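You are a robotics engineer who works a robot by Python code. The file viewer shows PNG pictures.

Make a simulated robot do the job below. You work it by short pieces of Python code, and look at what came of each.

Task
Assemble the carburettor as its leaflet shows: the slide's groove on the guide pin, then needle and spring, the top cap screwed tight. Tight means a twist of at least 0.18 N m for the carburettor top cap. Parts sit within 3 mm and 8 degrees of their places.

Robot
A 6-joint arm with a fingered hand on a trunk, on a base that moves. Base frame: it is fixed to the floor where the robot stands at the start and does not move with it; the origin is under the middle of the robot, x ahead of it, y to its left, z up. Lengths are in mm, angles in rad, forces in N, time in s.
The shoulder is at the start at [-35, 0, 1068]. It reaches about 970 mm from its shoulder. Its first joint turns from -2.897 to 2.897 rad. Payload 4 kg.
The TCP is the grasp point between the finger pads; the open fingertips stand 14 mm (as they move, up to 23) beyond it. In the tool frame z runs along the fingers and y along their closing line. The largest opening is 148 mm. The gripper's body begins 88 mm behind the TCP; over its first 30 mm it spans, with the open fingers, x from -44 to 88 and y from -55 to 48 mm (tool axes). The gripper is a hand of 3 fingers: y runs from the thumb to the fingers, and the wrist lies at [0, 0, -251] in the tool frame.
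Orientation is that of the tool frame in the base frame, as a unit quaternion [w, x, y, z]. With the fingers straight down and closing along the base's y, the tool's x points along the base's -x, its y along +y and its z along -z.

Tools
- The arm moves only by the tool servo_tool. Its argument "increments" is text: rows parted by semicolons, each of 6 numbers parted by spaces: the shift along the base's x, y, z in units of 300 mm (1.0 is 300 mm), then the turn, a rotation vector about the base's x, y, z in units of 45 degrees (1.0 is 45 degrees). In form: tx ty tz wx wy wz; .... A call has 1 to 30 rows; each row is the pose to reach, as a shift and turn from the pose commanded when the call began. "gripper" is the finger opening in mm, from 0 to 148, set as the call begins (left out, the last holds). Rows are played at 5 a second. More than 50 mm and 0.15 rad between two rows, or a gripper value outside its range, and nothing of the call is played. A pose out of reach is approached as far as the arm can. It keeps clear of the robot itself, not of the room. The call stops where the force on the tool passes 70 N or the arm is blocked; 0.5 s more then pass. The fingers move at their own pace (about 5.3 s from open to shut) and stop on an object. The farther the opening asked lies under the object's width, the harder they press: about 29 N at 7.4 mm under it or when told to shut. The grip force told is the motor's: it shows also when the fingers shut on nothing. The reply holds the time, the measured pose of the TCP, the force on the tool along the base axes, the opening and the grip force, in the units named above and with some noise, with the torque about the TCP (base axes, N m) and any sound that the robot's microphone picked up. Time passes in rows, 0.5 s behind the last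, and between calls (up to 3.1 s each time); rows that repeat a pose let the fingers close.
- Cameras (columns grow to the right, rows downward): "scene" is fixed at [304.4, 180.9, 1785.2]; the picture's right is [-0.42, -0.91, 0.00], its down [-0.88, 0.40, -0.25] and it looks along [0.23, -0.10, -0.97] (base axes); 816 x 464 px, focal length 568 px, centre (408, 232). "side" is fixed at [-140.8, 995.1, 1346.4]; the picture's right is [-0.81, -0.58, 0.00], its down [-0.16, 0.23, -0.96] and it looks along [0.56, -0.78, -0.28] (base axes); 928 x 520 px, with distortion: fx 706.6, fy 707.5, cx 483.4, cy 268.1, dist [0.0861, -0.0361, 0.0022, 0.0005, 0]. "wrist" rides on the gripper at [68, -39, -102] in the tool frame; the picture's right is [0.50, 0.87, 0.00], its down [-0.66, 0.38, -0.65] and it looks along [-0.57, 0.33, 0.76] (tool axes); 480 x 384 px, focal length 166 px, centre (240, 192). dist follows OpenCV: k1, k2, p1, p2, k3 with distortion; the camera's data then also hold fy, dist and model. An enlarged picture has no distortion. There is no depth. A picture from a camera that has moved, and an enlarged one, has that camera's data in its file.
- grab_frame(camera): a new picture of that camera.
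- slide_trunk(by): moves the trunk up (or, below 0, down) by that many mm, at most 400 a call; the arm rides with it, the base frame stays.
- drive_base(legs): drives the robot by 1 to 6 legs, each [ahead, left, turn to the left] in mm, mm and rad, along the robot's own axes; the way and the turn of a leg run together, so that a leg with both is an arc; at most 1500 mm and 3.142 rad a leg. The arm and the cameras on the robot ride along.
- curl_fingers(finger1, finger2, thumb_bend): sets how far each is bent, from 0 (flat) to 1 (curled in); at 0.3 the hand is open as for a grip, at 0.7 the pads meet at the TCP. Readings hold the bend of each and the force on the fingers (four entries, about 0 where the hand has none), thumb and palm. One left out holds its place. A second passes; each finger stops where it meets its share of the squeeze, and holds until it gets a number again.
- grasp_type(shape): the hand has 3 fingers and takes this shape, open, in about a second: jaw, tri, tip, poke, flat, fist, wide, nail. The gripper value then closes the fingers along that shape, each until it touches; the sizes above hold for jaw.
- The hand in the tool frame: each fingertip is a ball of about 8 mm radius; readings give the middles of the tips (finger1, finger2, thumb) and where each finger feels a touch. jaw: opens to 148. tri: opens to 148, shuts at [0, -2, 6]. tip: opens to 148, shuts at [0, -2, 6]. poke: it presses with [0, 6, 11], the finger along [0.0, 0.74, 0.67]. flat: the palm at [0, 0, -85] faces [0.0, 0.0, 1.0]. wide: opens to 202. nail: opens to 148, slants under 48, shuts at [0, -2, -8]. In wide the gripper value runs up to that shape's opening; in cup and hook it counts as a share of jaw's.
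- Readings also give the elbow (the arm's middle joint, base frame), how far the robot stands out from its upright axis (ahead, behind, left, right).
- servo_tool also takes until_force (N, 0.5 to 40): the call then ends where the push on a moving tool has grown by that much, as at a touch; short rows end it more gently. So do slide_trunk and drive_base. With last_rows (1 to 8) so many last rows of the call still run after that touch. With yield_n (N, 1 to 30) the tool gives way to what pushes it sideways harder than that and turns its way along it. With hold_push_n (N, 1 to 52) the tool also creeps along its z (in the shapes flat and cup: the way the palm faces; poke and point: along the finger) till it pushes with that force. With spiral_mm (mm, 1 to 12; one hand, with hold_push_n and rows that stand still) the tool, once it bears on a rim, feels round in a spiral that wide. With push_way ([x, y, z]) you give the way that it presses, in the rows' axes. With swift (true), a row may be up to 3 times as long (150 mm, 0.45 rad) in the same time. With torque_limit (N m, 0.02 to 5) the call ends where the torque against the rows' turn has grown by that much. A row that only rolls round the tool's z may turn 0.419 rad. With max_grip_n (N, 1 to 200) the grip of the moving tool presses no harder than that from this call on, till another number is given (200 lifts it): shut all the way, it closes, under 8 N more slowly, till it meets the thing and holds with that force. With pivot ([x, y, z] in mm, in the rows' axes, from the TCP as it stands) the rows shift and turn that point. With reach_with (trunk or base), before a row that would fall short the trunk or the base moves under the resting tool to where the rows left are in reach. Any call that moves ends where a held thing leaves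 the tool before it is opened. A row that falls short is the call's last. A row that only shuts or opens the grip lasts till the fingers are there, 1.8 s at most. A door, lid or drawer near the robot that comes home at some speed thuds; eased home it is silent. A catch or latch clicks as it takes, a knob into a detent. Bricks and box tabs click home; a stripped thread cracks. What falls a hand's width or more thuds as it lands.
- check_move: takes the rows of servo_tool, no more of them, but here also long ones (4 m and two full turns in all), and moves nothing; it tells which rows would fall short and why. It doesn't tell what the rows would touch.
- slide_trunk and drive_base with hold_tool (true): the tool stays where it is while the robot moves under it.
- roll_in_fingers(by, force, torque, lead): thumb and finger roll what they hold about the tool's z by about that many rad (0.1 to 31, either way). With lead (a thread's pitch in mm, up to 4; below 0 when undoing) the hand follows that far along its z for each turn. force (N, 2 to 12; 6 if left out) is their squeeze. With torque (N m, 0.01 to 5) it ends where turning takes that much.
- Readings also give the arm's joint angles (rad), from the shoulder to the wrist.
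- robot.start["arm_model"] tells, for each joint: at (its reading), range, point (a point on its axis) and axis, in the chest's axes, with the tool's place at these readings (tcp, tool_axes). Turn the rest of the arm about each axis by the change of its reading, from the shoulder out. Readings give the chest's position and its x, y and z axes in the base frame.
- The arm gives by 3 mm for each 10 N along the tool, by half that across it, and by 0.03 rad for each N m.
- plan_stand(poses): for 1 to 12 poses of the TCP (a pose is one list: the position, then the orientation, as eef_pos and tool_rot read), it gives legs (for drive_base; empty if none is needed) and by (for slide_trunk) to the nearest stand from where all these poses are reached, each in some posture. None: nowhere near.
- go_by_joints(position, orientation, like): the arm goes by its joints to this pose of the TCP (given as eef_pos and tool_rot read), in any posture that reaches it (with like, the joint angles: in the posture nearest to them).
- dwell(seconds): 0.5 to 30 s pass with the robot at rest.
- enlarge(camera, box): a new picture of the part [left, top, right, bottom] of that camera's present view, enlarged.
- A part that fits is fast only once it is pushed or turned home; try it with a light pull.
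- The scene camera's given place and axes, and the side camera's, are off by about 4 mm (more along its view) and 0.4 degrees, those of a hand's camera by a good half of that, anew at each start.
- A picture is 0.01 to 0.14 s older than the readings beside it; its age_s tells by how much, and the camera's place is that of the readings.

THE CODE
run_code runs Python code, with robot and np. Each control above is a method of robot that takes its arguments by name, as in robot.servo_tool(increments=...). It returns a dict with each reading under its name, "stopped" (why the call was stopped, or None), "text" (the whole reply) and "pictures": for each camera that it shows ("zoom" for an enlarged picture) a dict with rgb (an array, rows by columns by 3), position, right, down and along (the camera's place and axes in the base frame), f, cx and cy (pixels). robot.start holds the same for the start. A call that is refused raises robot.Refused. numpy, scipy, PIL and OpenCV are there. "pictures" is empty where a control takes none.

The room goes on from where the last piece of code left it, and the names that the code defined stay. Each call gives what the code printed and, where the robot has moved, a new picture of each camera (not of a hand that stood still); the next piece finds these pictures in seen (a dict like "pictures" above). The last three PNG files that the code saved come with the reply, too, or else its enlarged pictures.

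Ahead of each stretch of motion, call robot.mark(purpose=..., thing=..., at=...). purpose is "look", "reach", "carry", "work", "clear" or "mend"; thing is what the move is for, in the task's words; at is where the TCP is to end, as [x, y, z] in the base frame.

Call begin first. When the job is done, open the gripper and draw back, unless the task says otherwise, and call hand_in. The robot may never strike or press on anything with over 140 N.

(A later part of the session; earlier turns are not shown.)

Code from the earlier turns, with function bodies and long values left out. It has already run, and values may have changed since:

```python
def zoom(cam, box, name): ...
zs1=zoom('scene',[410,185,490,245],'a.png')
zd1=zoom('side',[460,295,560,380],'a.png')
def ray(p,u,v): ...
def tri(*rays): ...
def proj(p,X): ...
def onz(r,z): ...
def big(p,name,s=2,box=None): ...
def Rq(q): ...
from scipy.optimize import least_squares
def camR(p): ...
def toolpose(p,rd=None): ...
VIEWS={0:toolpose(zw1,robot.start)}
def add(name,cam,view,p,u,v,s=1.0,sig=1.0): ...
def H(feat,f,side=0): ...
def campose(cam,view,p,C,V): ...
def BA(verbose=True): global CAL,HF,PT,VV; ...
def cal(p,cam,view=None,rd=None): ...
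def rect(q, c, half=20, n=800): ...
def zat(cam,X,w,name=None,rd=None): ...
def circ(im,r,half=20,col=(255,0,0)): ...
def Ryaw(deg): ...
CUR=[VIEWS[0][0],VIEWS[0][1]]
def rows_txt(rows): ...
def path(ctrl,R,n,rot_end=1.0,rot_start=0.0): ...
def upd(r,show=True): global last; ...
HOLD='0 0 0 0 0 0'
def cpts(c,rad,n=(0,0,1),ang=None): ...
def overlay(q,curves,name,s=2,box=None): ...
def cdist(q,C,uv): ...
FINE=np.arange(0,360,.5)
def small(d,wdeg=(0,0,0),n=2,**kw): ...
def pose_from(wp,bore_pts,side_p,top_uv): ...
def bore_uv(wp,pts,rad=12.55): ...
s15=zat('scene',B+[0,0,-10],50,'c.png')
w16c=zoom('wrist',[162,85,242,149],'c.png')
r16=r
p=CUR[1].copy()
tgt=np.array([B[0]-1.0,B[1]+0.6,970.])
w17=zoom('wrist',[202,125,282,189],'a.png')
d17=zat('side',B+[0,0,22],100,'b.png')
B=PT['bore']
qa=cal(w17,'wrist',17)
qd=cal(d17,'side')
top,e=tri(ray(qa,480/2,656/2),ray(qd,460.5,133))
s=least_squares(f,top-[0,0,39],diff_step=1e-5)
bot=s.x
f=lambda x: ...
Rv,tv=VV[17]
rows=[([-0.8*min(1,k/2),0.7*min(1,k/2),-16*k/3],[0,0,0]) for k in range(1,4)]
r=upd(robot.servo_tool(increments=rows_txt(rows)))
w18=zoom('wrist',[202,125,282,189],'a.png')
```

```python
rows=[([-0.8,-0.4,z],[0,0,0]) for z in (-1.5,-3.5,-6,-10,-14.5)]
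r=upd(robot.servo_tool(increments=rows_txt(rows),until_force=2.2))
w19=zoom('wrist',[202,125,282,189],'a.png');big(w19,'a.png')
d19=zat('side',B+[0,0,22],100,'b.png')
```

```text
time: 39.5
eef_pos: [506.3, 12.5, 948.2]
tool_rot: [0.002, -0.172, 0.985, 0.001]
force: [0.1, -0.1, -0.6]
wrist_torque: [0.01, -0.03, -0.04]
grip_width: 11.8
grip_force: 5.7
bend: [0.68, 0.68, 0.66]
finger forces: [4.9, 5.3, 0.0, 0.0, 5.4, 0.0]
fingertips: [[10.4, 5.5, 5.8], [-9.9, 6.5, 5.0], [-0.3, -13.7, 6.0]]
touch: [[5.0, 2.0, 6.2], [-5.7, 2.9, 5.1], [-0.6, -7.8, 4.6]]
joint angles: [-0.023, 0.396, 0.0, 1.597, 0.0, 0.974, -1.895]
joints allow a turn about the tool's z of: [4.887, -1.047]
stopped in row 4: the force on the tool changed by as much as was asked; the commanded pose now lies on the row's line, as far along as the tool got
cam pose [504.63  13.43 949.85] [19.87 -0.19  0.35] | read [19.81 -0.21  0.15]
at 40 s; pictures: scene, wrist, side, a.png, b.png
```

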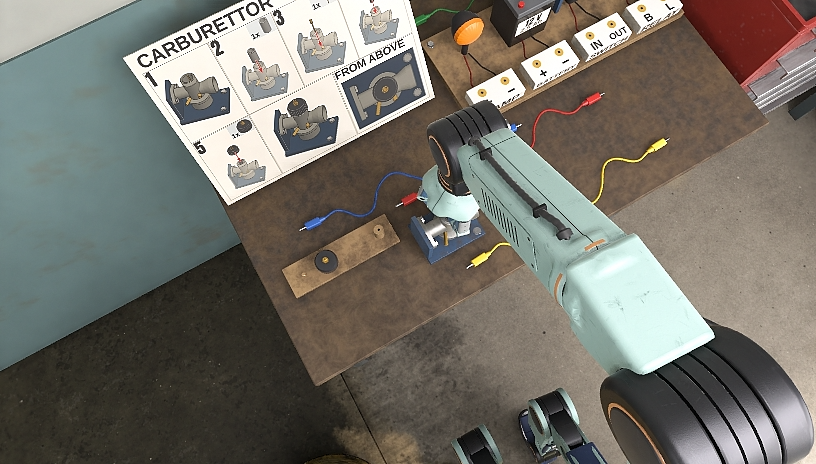

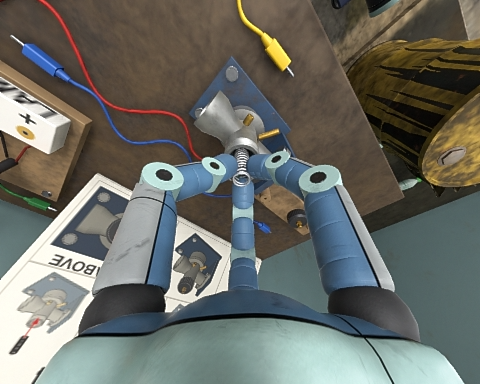

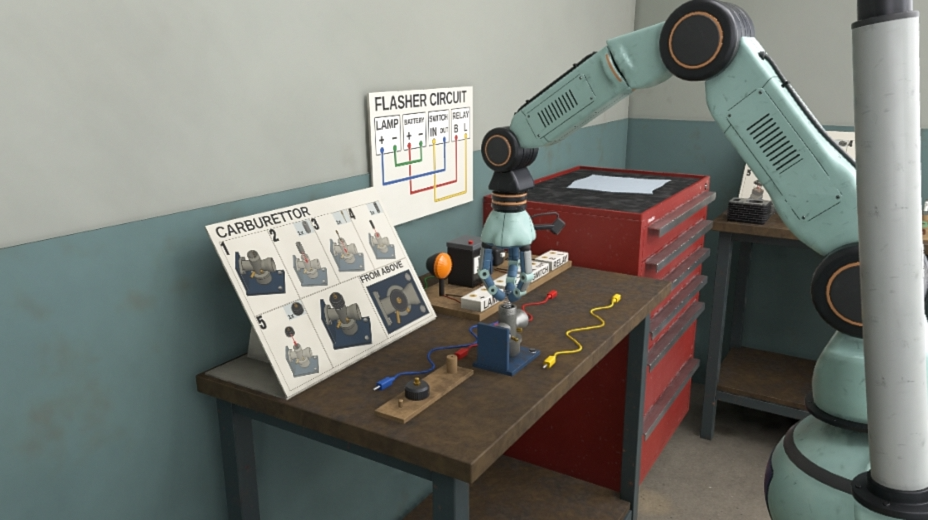

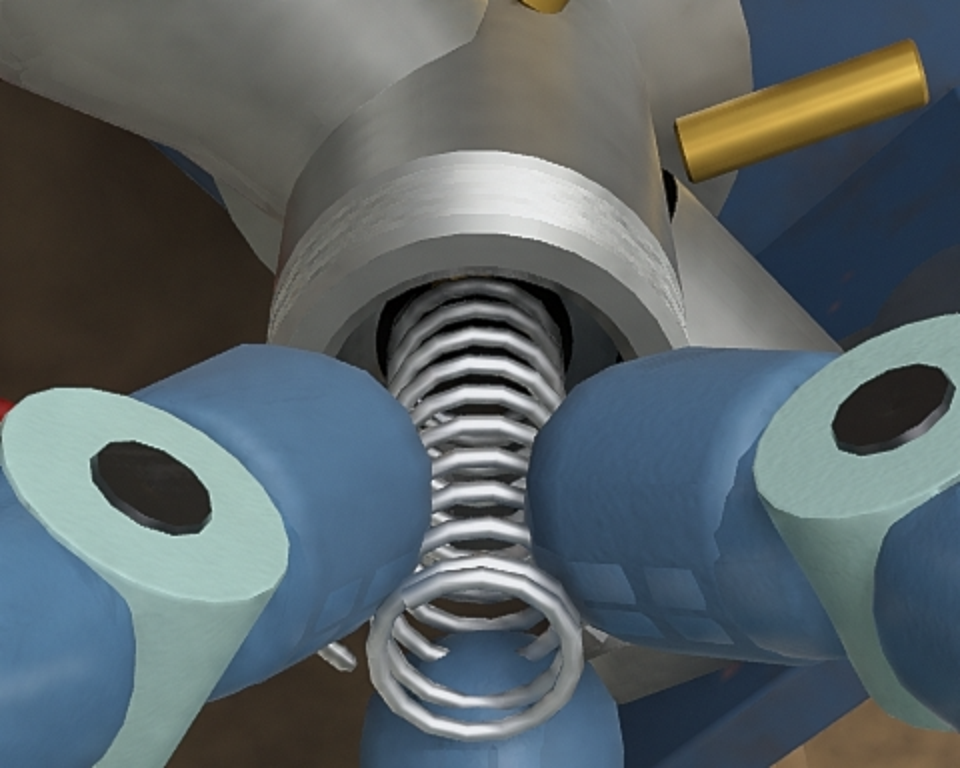

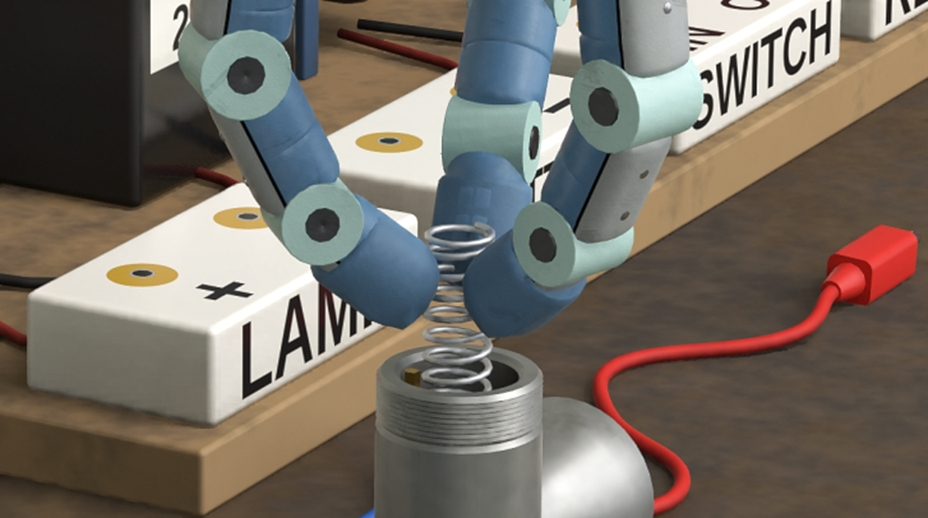

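```python
rows=[([-0.7,-0.6,z],[0,0,0]) for z in (0.3,-1.0,-3,-6.5,-10.5)]
r=upd(robot.servo_tool(increments=rows_txt(rows),until_force=3))
w19=zoom('wrist',[202,125,282,189],'a.png');big(w19,'a.png')
d19=zat('side',B+[0,0,22],100,'b.png')
```

```text
time: 41.0
eef_pos: [504.4, 10.6, 940.6]
tool_rot: [0.002, -0.172, 0.985, 0.001]
force: [-0.6, 0.4, 0.1]
wrist_torque: [0.02, 0.0, -0.02]
grip_width: 11.4
grip_force: 4.1
bend: [0.68, 0.68, 0.66]
finger forces: [3.2, 3.7, 0.0, 0.1, 3.1, 0.0]
fingertips: [[10.4, 5.5, 5.8], [-11.4, 5.6, 4.2], [0.2, -13.9, 6.8]]
touch: [[4.1, 2.3, 6.0], [-5.7, 2.0, 6.2], [-0.5, -8.0, 5.8]]
joint angles: [-0.021, 0.407, 0.0, 1.611, 0.002, 0.951, -1.899]
joints allow a turn about the tool's z of: [4.887, -1.047]
cam pose [504.95  11.81 940.23] [19.9  -0.22  0.21] | read [19.81 -0.21  0.15]
at 41 s; pictures: scene, wrist, side, a.png, b.png
```

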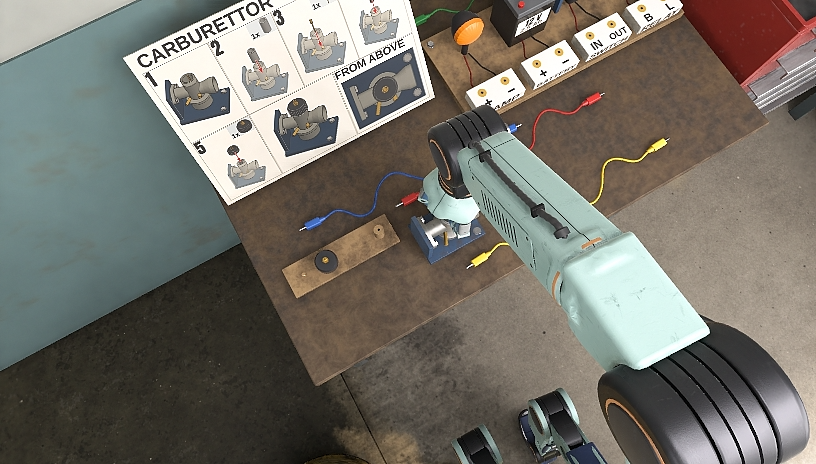

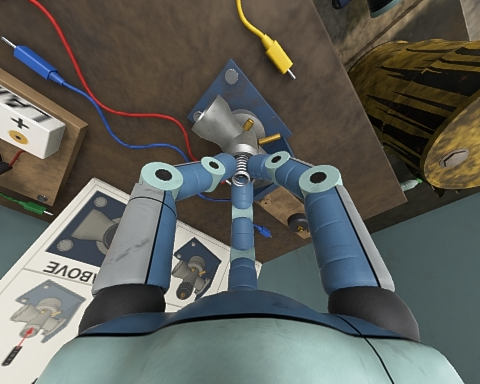

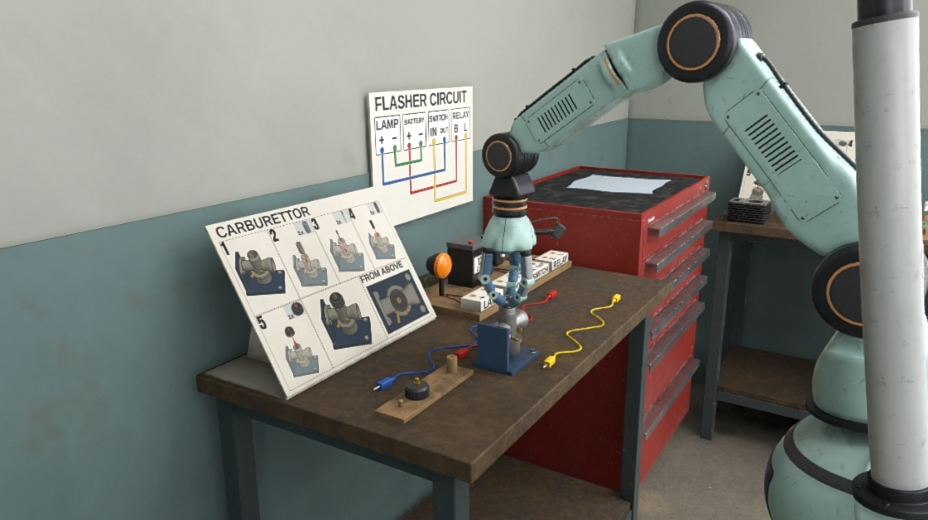

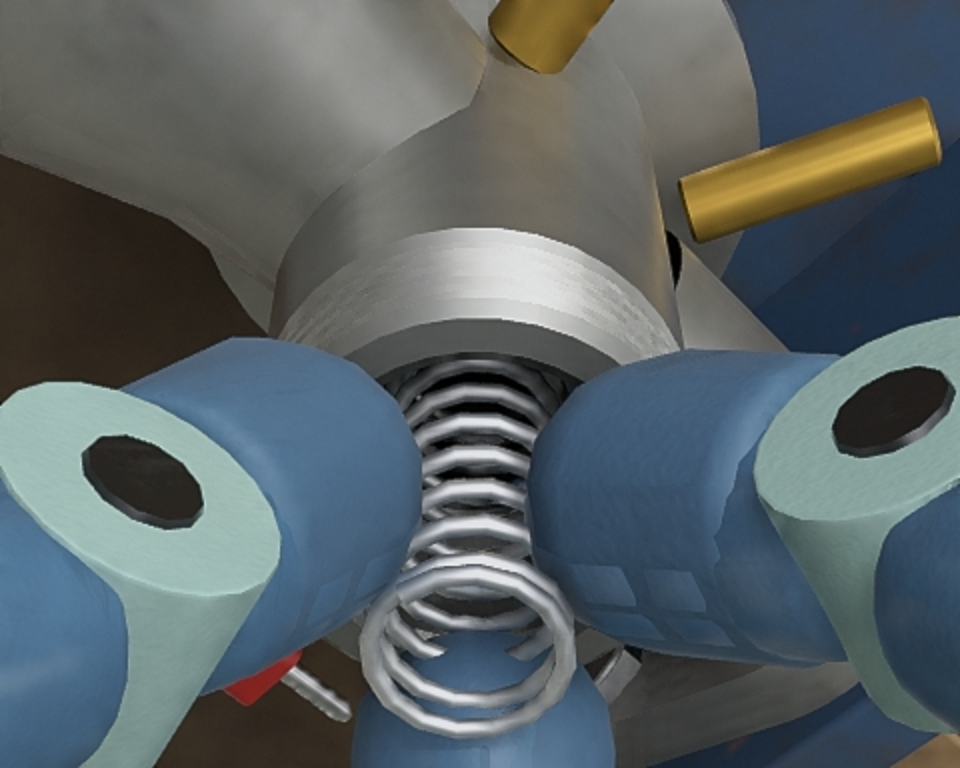

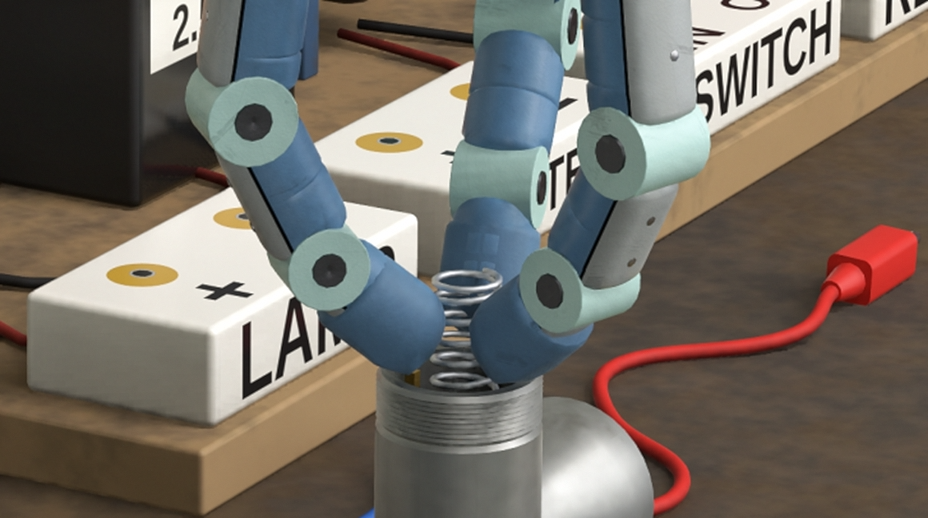

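```python
robot.mark(purpose='clear',thing='spring',at=[float(B[0]),float(B[1]),940.])
r=upd(robot.servo_tool(increments=HOLD,gripper=26))
w20=zoom('wrist',[202,130,282,194],'a.png');big(w20,'a.png')
d20=zat('side',B+[0,0,22],100,'b.png')
C=PT['captip']
d20c=zat('side',C+[0,0,-15],70,'c.png')
```

```text
time: 42.0
eef_pos: [504.4, 10.6, 940.5]
tool_rot: [0.002, -0.172, 0.985, 0.001]
force: [-0.3, -0.5, 0.0]
mean force: [-0.09, -0.14, -0.1]
wrist_torque: [-0.01, -0.01, 0.01]
grip_width: 25.8
grip_force: 0.1
bend: [0.63, 0.63, 0.63]
finger forces: [0.1, 0.1, 0.1, 0.0, 0.0, 0.0]
fingertips: [[18.2, 9.9, 5.9], [-18.7, 10.6, 5.5], [-0.2, -21.6, 5.5]]
joint angles: [-0.021, 0.407, 0.0, 1.611, 0.002, 0.951, -1.899]
joints allow a turn about the tool's z of: [4.887, -1.047]
cam pose [504.97  11.81 940.13] [19.9  -0.23  0.21] | read [19.81 -0.21  0.15]
at 42 s; pictures: scene, wrist, side, a.png, b.png, c.png
```

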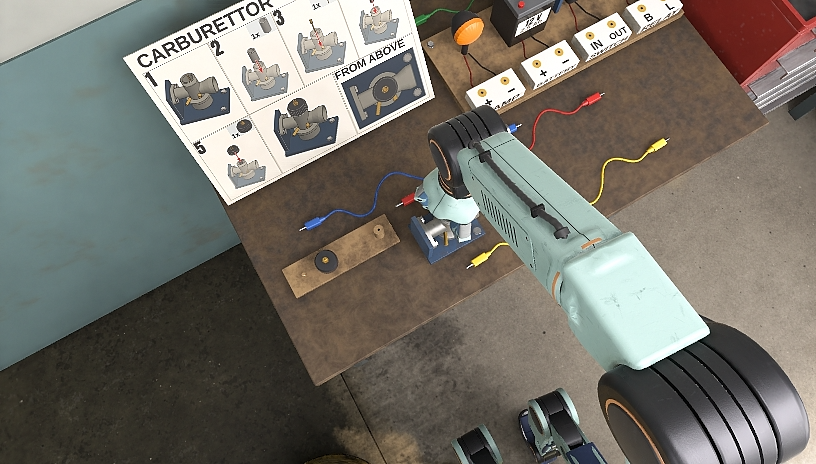

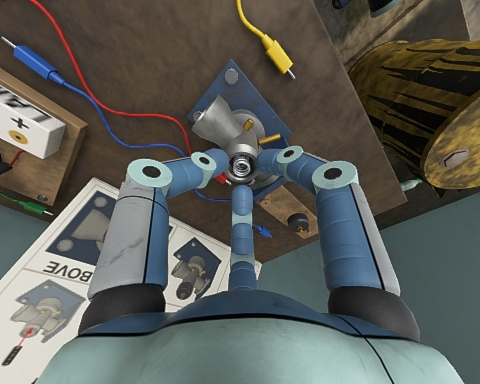

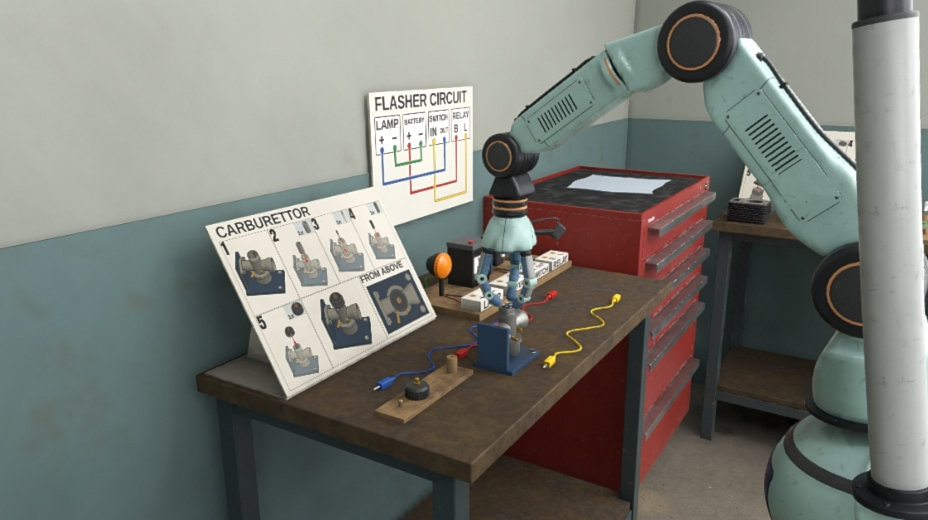

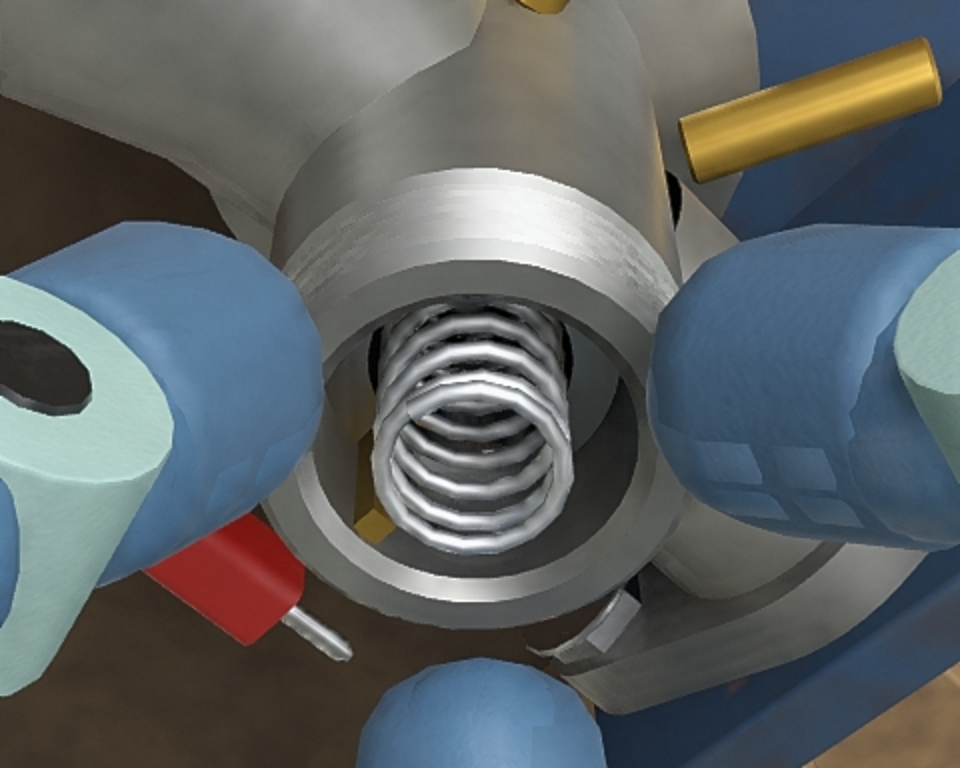

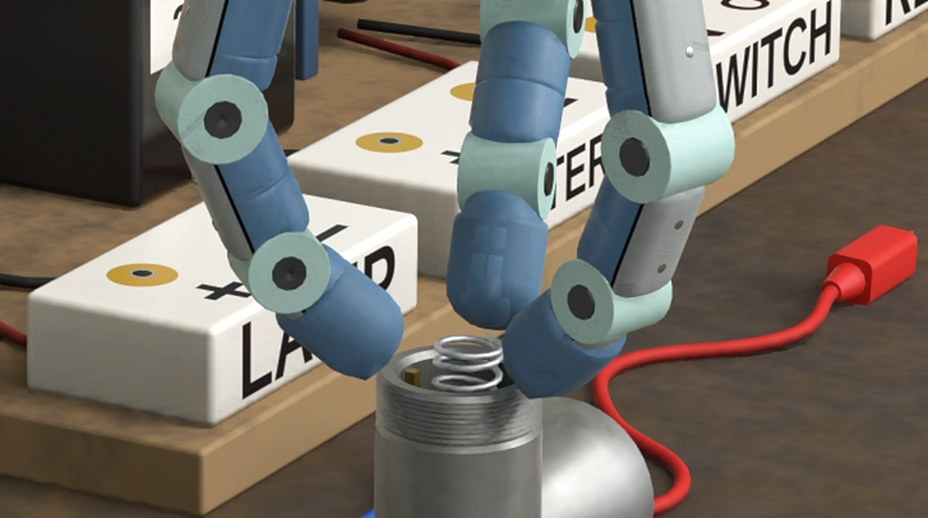

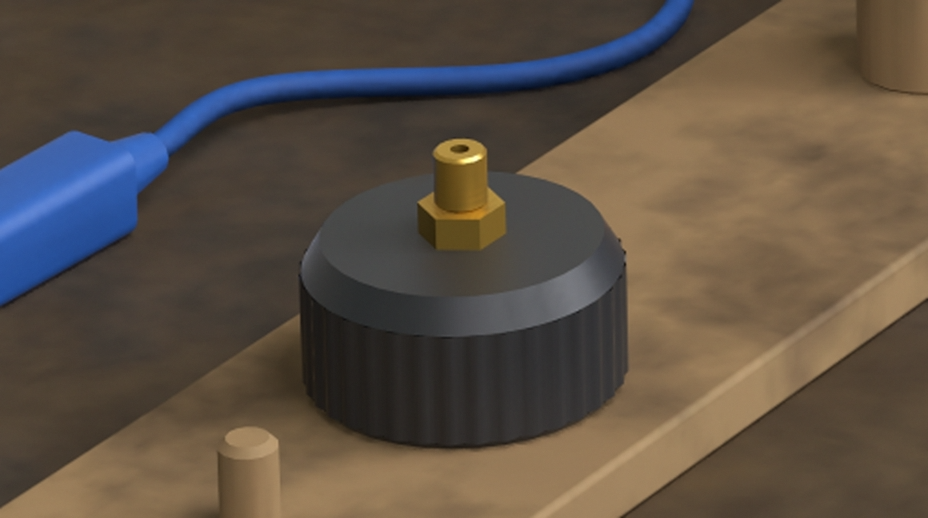

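```python
q=cal(d20c,'side')
def zfit(uv,rad):
    s=least_squares(lambda x:[cdist(q,cpts([C[0],C[1],x[0]],rad,ang=FINE),uv)],[830. if uv[1]>400 else 842.],diff_step=1e-5);return s.x[0]
print('dia',(628-301)/q['f']*((C-q['position'])@q['along']),'bottom',zfit((465,448),19),'knurl top',zfit((465,337),19),'top',zfit((465,297),16.5))
print('bracket',tri(ray(cal(zd1,'side'),272,167),ray(cal(zs1,'scene'),137,238)))
q=cal(zd1,'side');o,d=ray(q,520,86);X=o+d*(-30-o[1])/d[1];print('funnel',X)
tgt=np.array([C[0]-0.2,C[1]-1.8,844.5])
rows=path([[B[0],B[1],990],[C[0],C[1]-1.8,1000],[C[0],C[1]-1.8,950],tgt],Ryaw(25),15,0.8)
for d,w in rows: print(CUR[1]+d)
robot.mark(purpose='reach',thing='top cap',at=[float(C[0]),float(C[1]),843.])
r=upd(robot.servo_tool(increments=rows_txt(rows),gripper=50))
w21=zoom('wrist',[202,140,282,204],'a.png');big(w21,'a.png')
d21=zat('side',C+[0,0,-8],100,'b.png')
s21=zat('scene',B+[0,0,-10],50,'c.png')
print(2*proj(cal(w21,'wrist',rd=r),C))
```

```text
dia 39.00023882021176 bottom 827.6188721459525 knurl top 842.049613181916 top 845.9952315513212
bracket (array([531.87,  62.56, 902.29]), [0.77, 0.77])
funnel [508.77 -30.   904.62]
[504.9   11.82 944.31]
[506.07  17.84 953.81]
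[508.49  32.35 963.44]
[511.85  53.53 970.99]
[515.87  79.47 975.91]
[520.31 108.63 977.62]
[524.95 139.42 975.17]
[529.49 169.73 966.85]
[533.35 195.76 950.3 ]
[535.75 212.14 926.06]
[536.72 218.96 900.31]
[536.99 221.01 877.65]
[537.02 221.43 859.99]
[537.01 221.47 848.56]
[537.   221.47 844.5 ]
time: 45.3
eef_pos: [538.6, 220.2, 844.1]
tool_rot: [-0.005, -0.219, 0.976, -0.001]
force: [-0.4, -0.3, 0.1]
wrist_torque: [0.01, 0.0, 0.01]
grip_width: 49.3
grip_force: 0.1
bend: [0.57, 0.57, 0.57]
finger forces: [0.0, 0.0, 0.1, 0.1, 0.0, 0.0]
fingertips: [[28.8, 15.5, 6.4], [-27.7, 16.0, 5.6], [-0.1, -32.6, 5.3]]
joint angles: [-0.375, 0.74, 0.0, 1.311, -0.077, 0.941, -1.593]
joints allow a turn about the tool's z of: [4.538, -1.396]
cam pose [537.81 220.04 842.91] [25.18  0.39 -0.17] | read [25.29  0.53 -0.24]
[540.67 637.71]
at 45 s; pictures: scene, wrist, side, a.png, b.png, c.png
```

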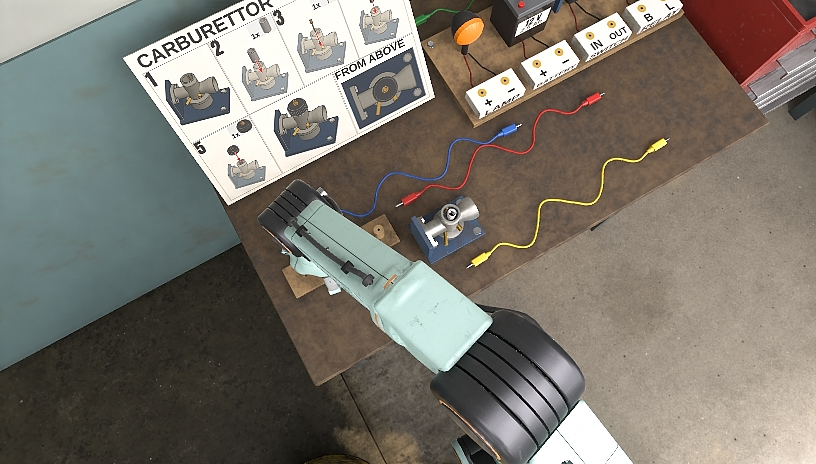

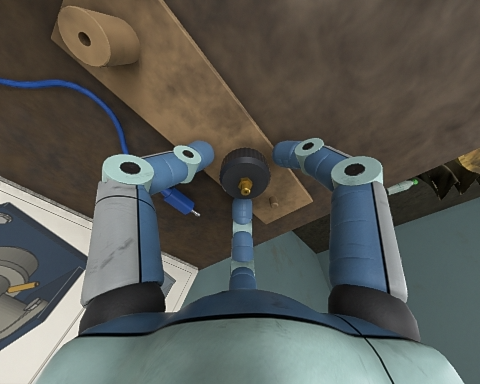

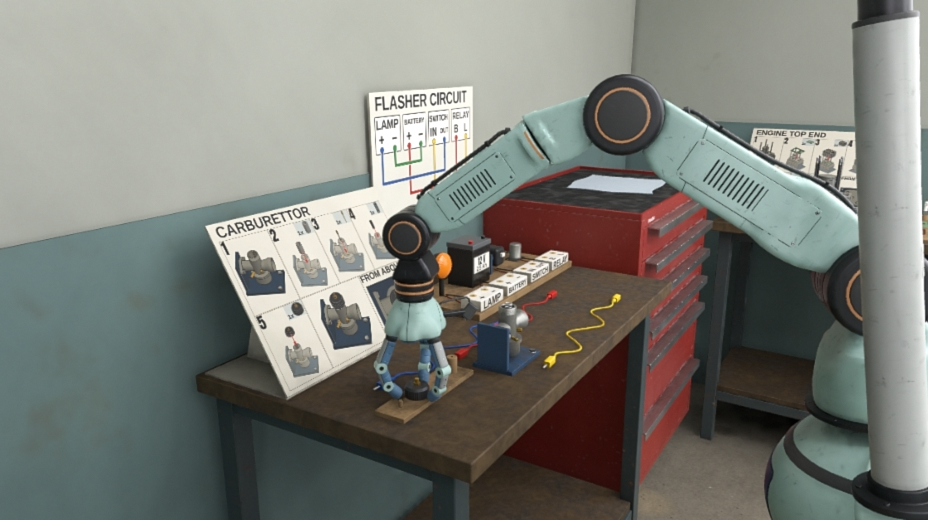

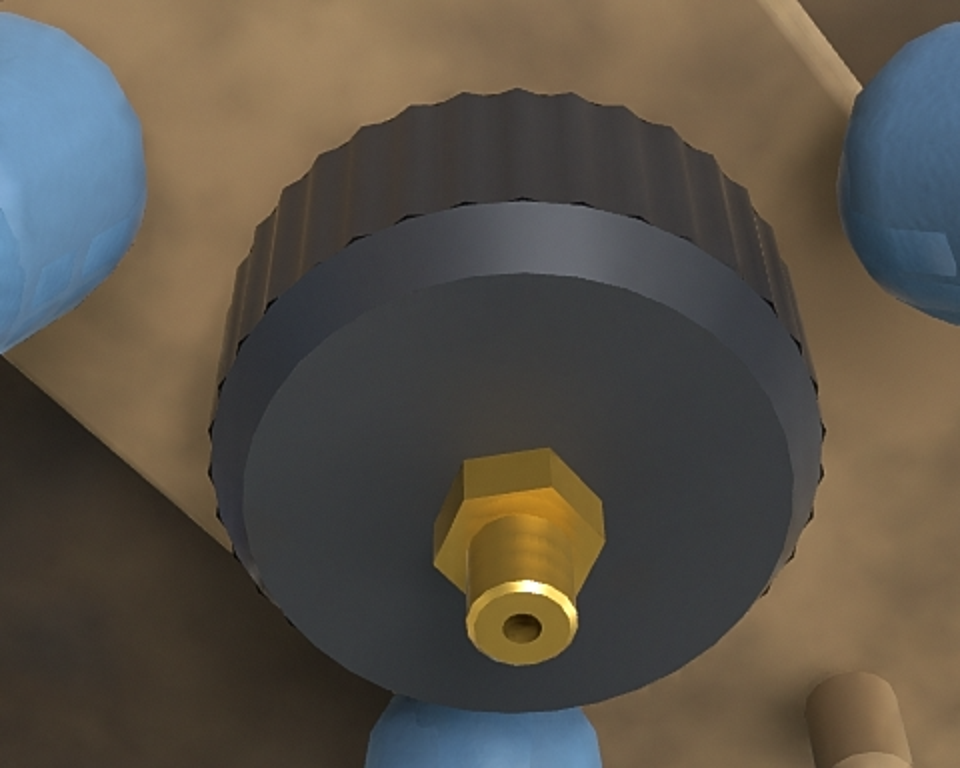

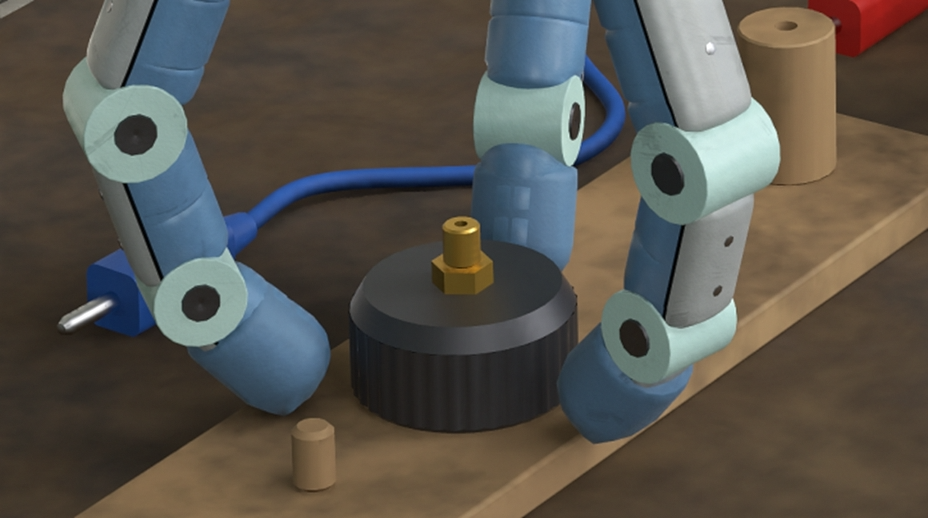

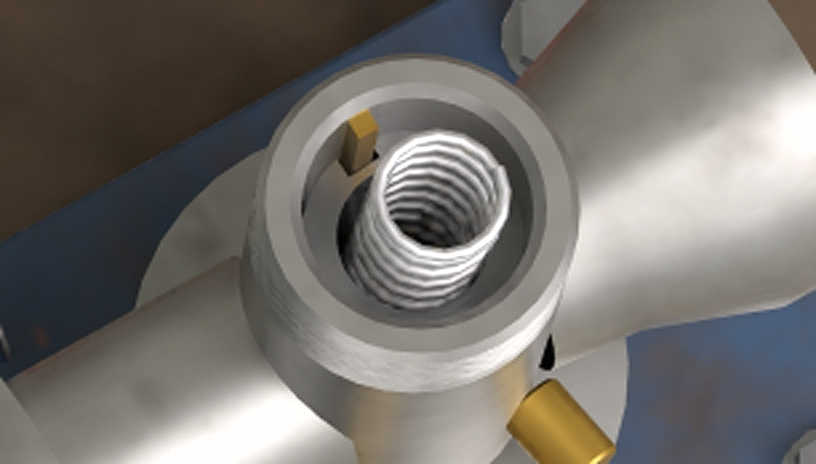

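```python
q=cal(w21,'wrist',rd=r)
X=onz(ray(q,522.5/2,628.5/2),C[2]);d=X-CUR[1];print(X,CUR[1],d)
sh=[d[0],d[1]-0.5,-1.0]
r=upd(robot.servo_tool(increments=rows_txt([(sh,np.radians([0.15,-0.25,0]))]*3),gripper=0,max_grip_n=7.5))
w22=zoom('wrist',[202,140,282,204],'a.png');big(w22,'a.png')
d22=zat('side',C+[0,0,-8],100,'b.png')
```

```text
[537.68 222.08 857.37] [538.2  220.12 843.5 ] [-0.53  1.96 13.86]
time: 46.4
eef_pos: [537.1, 222.4, 844.3]
tool_rot: [0.003, -0.218, 0.976, 0.001]
force: [-0.7, -1.2, -0.6]
mean force: [-0.79, -0.49, 0.53]
wrist_torque: [-0.02, -0.02, -0.01]
grip_width: 34.4
grip_force: 5.2
bend: [0.6, 0.61, 0.61]
finger forces: [3.8, 3.0, 0.0, 0.1, 3.1, 0.1]
fingertips: [[22.8, 13.4, 5.8], [-22.3, 12.0, 6.2], [-0.5, -23.4, 4.8]]
touch: [[18.4, 9.6, 5.8], [-15.5, 10.2, 5.6], [0.5, -16.9, 6.2]]
joint angles: [-0.379, 0.731, 0.0, 1.33, -0.08, 0.918, -1.588]
joints allow a turn about the tool's z of: [4.538, -1.396]
cam pose [536.61 222.48 842.78] [25.21 -0.3   0.12] | read [25.18 -0.31  0.19]
at 46 s; pictures: scene, wrist, side, a.png, b.png
```

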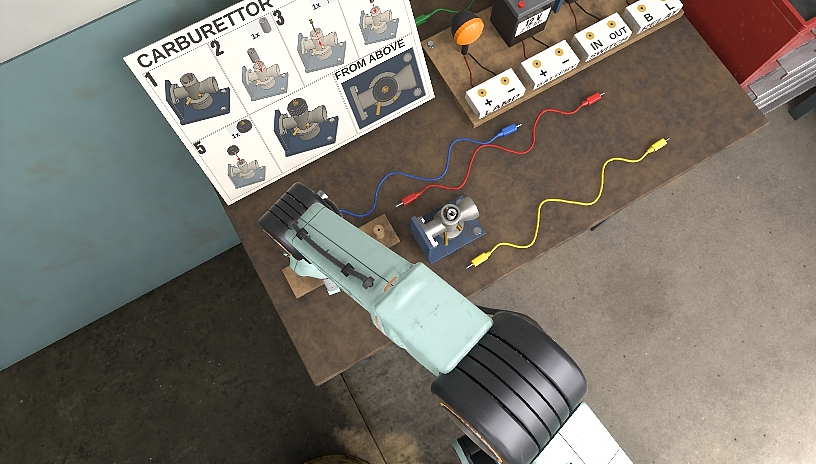

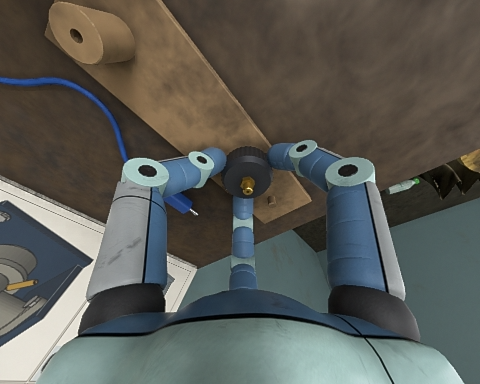

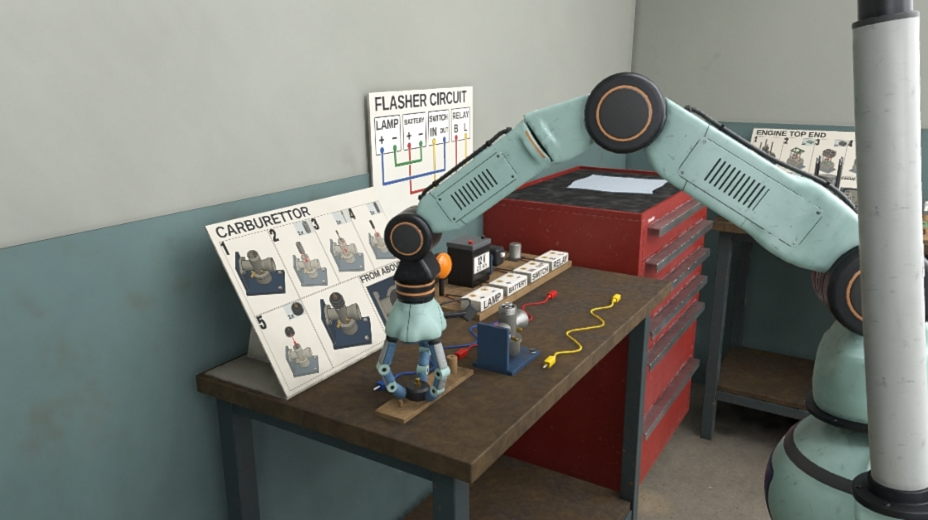

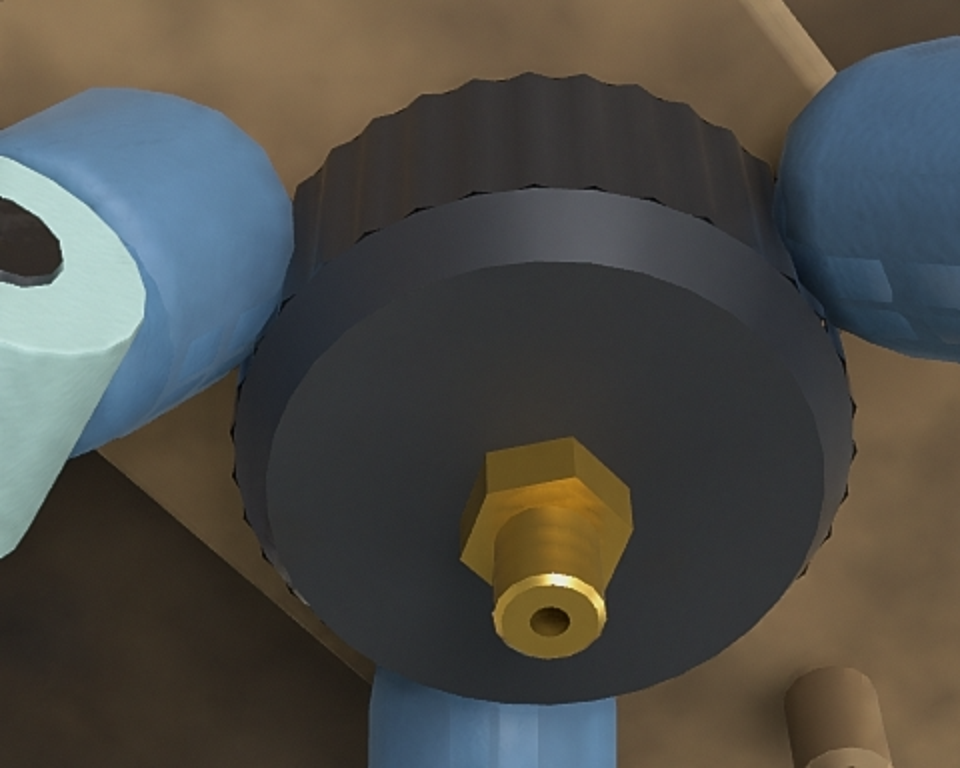

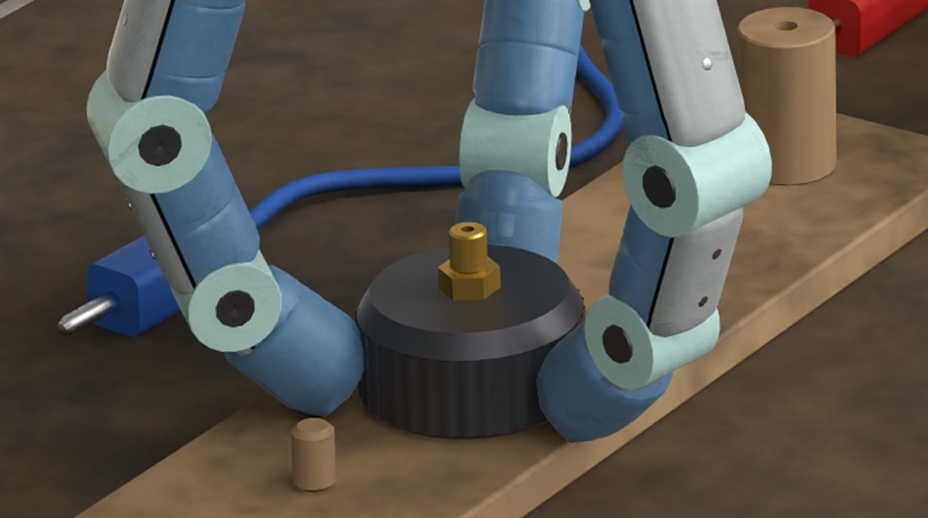

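```python
p=CUR[1].copy()
tgt=np.array([B[0]+1.0,B[1]+0.6,956.])
rows=[(np.zeros(3),np.zeros(3))]+path([[p[0],p[1],920],[p[0],p[1],960],[p[0],p[1]-30,1000],[B[0]+3,B[1]+10,1015],tgt],Ryaw(76),18,0.9,0.15)
print(robot.check_move(increments=rows_txt(rows))['text'])
robot.mark(purpose='carry',thing='top cap',at=[float(B[0]),float(B[1]),932.])
r=upd(robot.servo_tool(increments=rows_txt(rows),max_grip_n=24))
w23=zoom('wrist',[202,135,282,199],'a.png');big(w23,'a.png')
d23=zat('side',B+[0,0,22],100,'b.png')
w23c=zoom('wrist',[202,110,282,174],'c.png');big(w23c,'c.png')
```

```text
every row is in reach
fingertips at the last pose, as now bent (base frame): [[489.0, -6.0, 950.0], [501.0, 38.0, 950.0], [529.0, 8.0, 950.0]]
time: 50.5
eef_pos: [507.6, 13.5, 954.9]
tool_rot: [-0.001, -0.614, 0.789, -0.002]
force: [-0.7, 0.0, 0.0]
wrist_torque: [-0.02, -0.02, -0.03]
grip_width: 34.9
grip_force: 16.7
bend: [0.61, 0.62, 0.61]
finger forces: [15.1, 15.2, 0.0, 0.0, 13.3, 0.0]
fingertips: [[22.6, 13.4, 5.1], [-19.1, 12.3, 5.3], [-0.5, -22.3, 5.0]]
touch: [[18.0, 10.1, 5.8], [-16.6, 9.8, 4.2], [0.4, -17.3, 4.3]]
joint angles: [-0.028, 0.394, 0.0, 1.585, -0.01, 0.991, -2.861]
joints allow a turn about the tool's z of: [5.76, 0.0]
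cam pose [506.02  13.2  955.24] [75.76 -0.03 -0.27] | read [75.78 -0.05 -0.25]
at 51 s; pictures: scene, wrist, side, a.png, b.png, c.png
```

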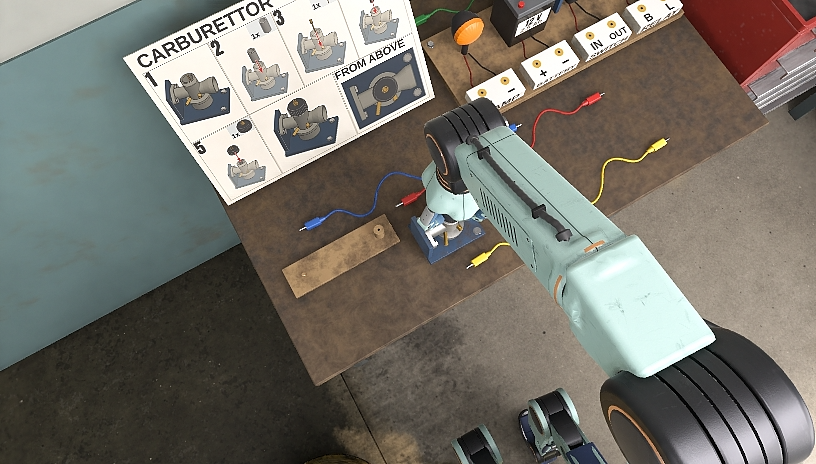

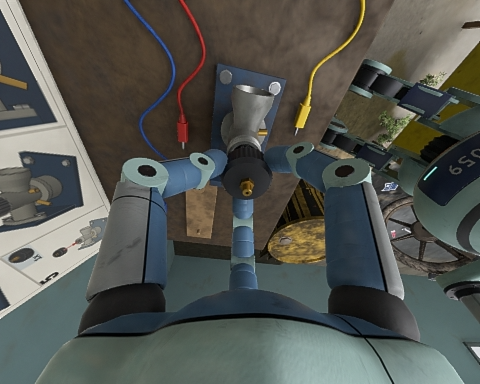

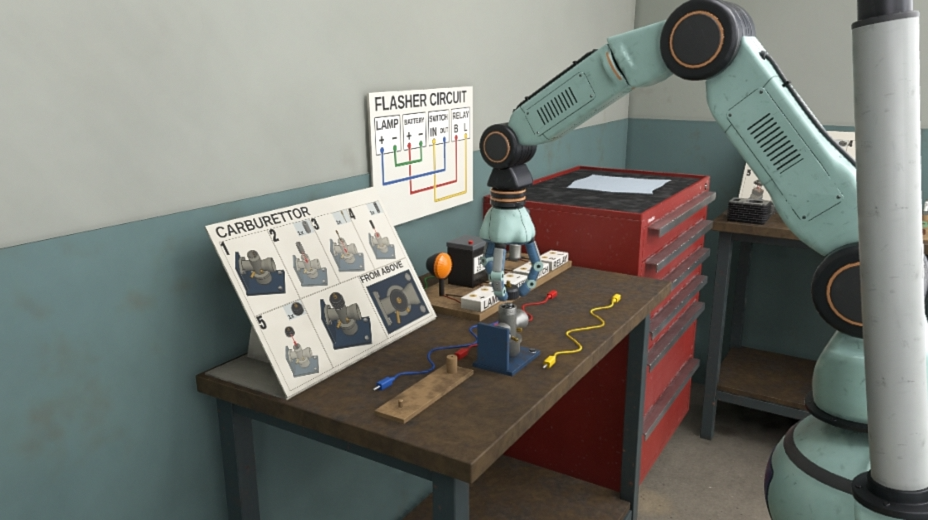

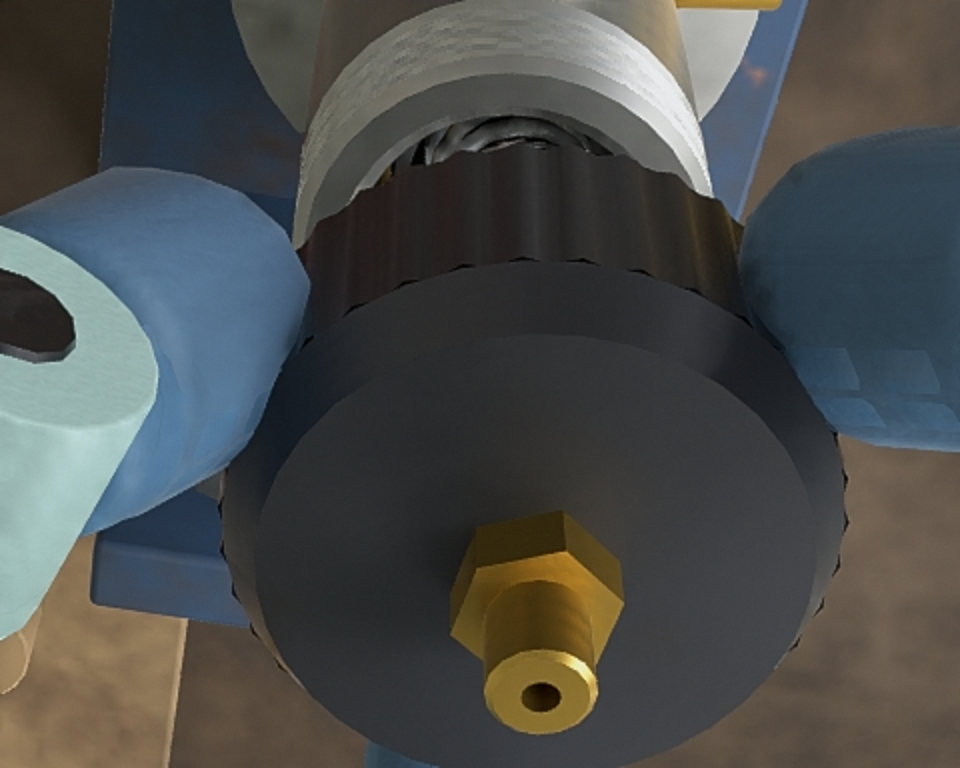

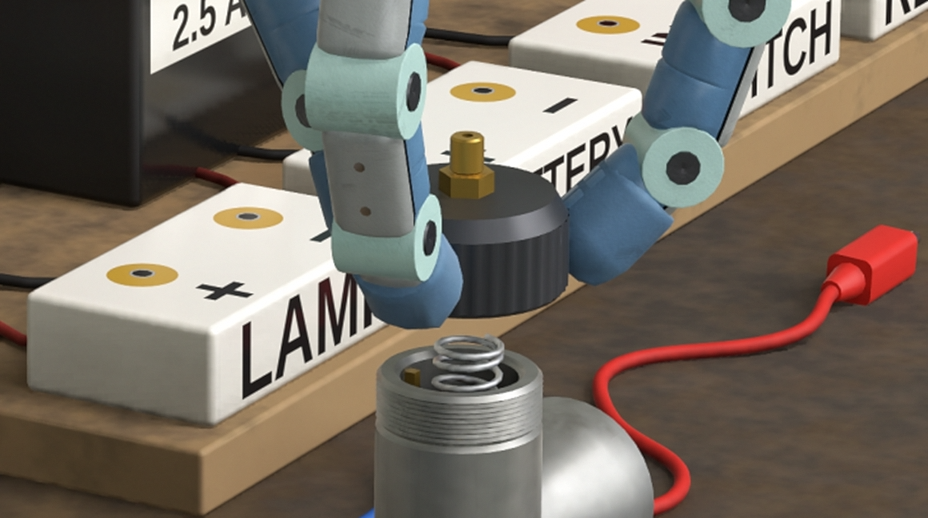

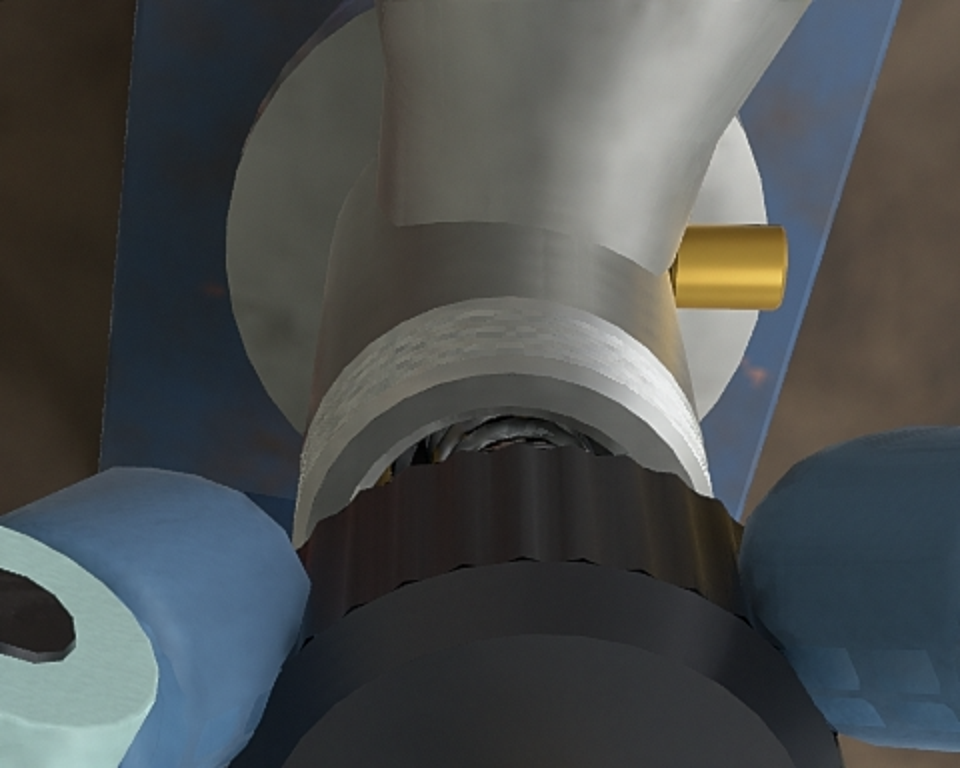

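```python
w23b=zoom('wrist',[202,140,282,204],'a.png');big(w23b,'a.png')
VIEWS[23]=toolpose(w23,r)
q=cal(w23,'wrist',rd=r)
pts=[(508,106,12.7,0),(355,193,12.7,0),(508,73,15.05,0),(292,235,15.9,1),(690,180,15.05,0),(312,215,15.05,0)]
f=lambda x:[cdist(q,cpts([x[0],x[1],B[2]-dz],rad,ang=FINE),np.array([u,v])/2) for u,v,rad,dz in pts]
s=least_squares(f,B[:2],diff_step=1e-5);print(s.x,s.fun)
add('bore','wrist',23,w23,*proj(q,[*s.x,B[2]]),1,1)
BA(False);B=PT['bore'];print(B,VV[23][1])
qa=cal(w23,'wrist',23);qb=cal(w23b,'wrist',23);qd=cal(d23,'side')
ct,e=tri(ray(qa,541/2,697/2),ray(qd,468,135));print('cap tip',ct,e)
Rv,tv=VV[23];print('in tool',Rv.T@(ct-tv))
def capc(ct,n=np.array([0,0,1.])): return [cpts(ct-n*11.4,16.6,n),cpts(ct-n*15.3,19.1,n),cpts(ct-n*29.9,19.3,n),cpts(B,12.7),cpts(B,15.05)]
overlay(qb,capc(ct),'a.png',2);overlay(qd,capc(ct),'b.png',3,(340,100,600,420))
VV['tmp']=toolpose(w21);q=cal(w21,'wrist','tmp');X=onz(ray(q,522.5/2,628.5/2),C[2]-0.6)
overlay(q,capc(X),'c.png',2)
```

```text
[505.59  12.49] [ 0.03 -0.67  0.6   1.18 -0.39 -0.96]
[506.2   12.29 922.98] [507.28  13.33 954.99]
cap tip [504.71  12.67 970.94] [0.09, 0.09]
in tool [  1.34   2.3  -15.95]
at 51 s; pictures: a.png, b.png, c.png
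```

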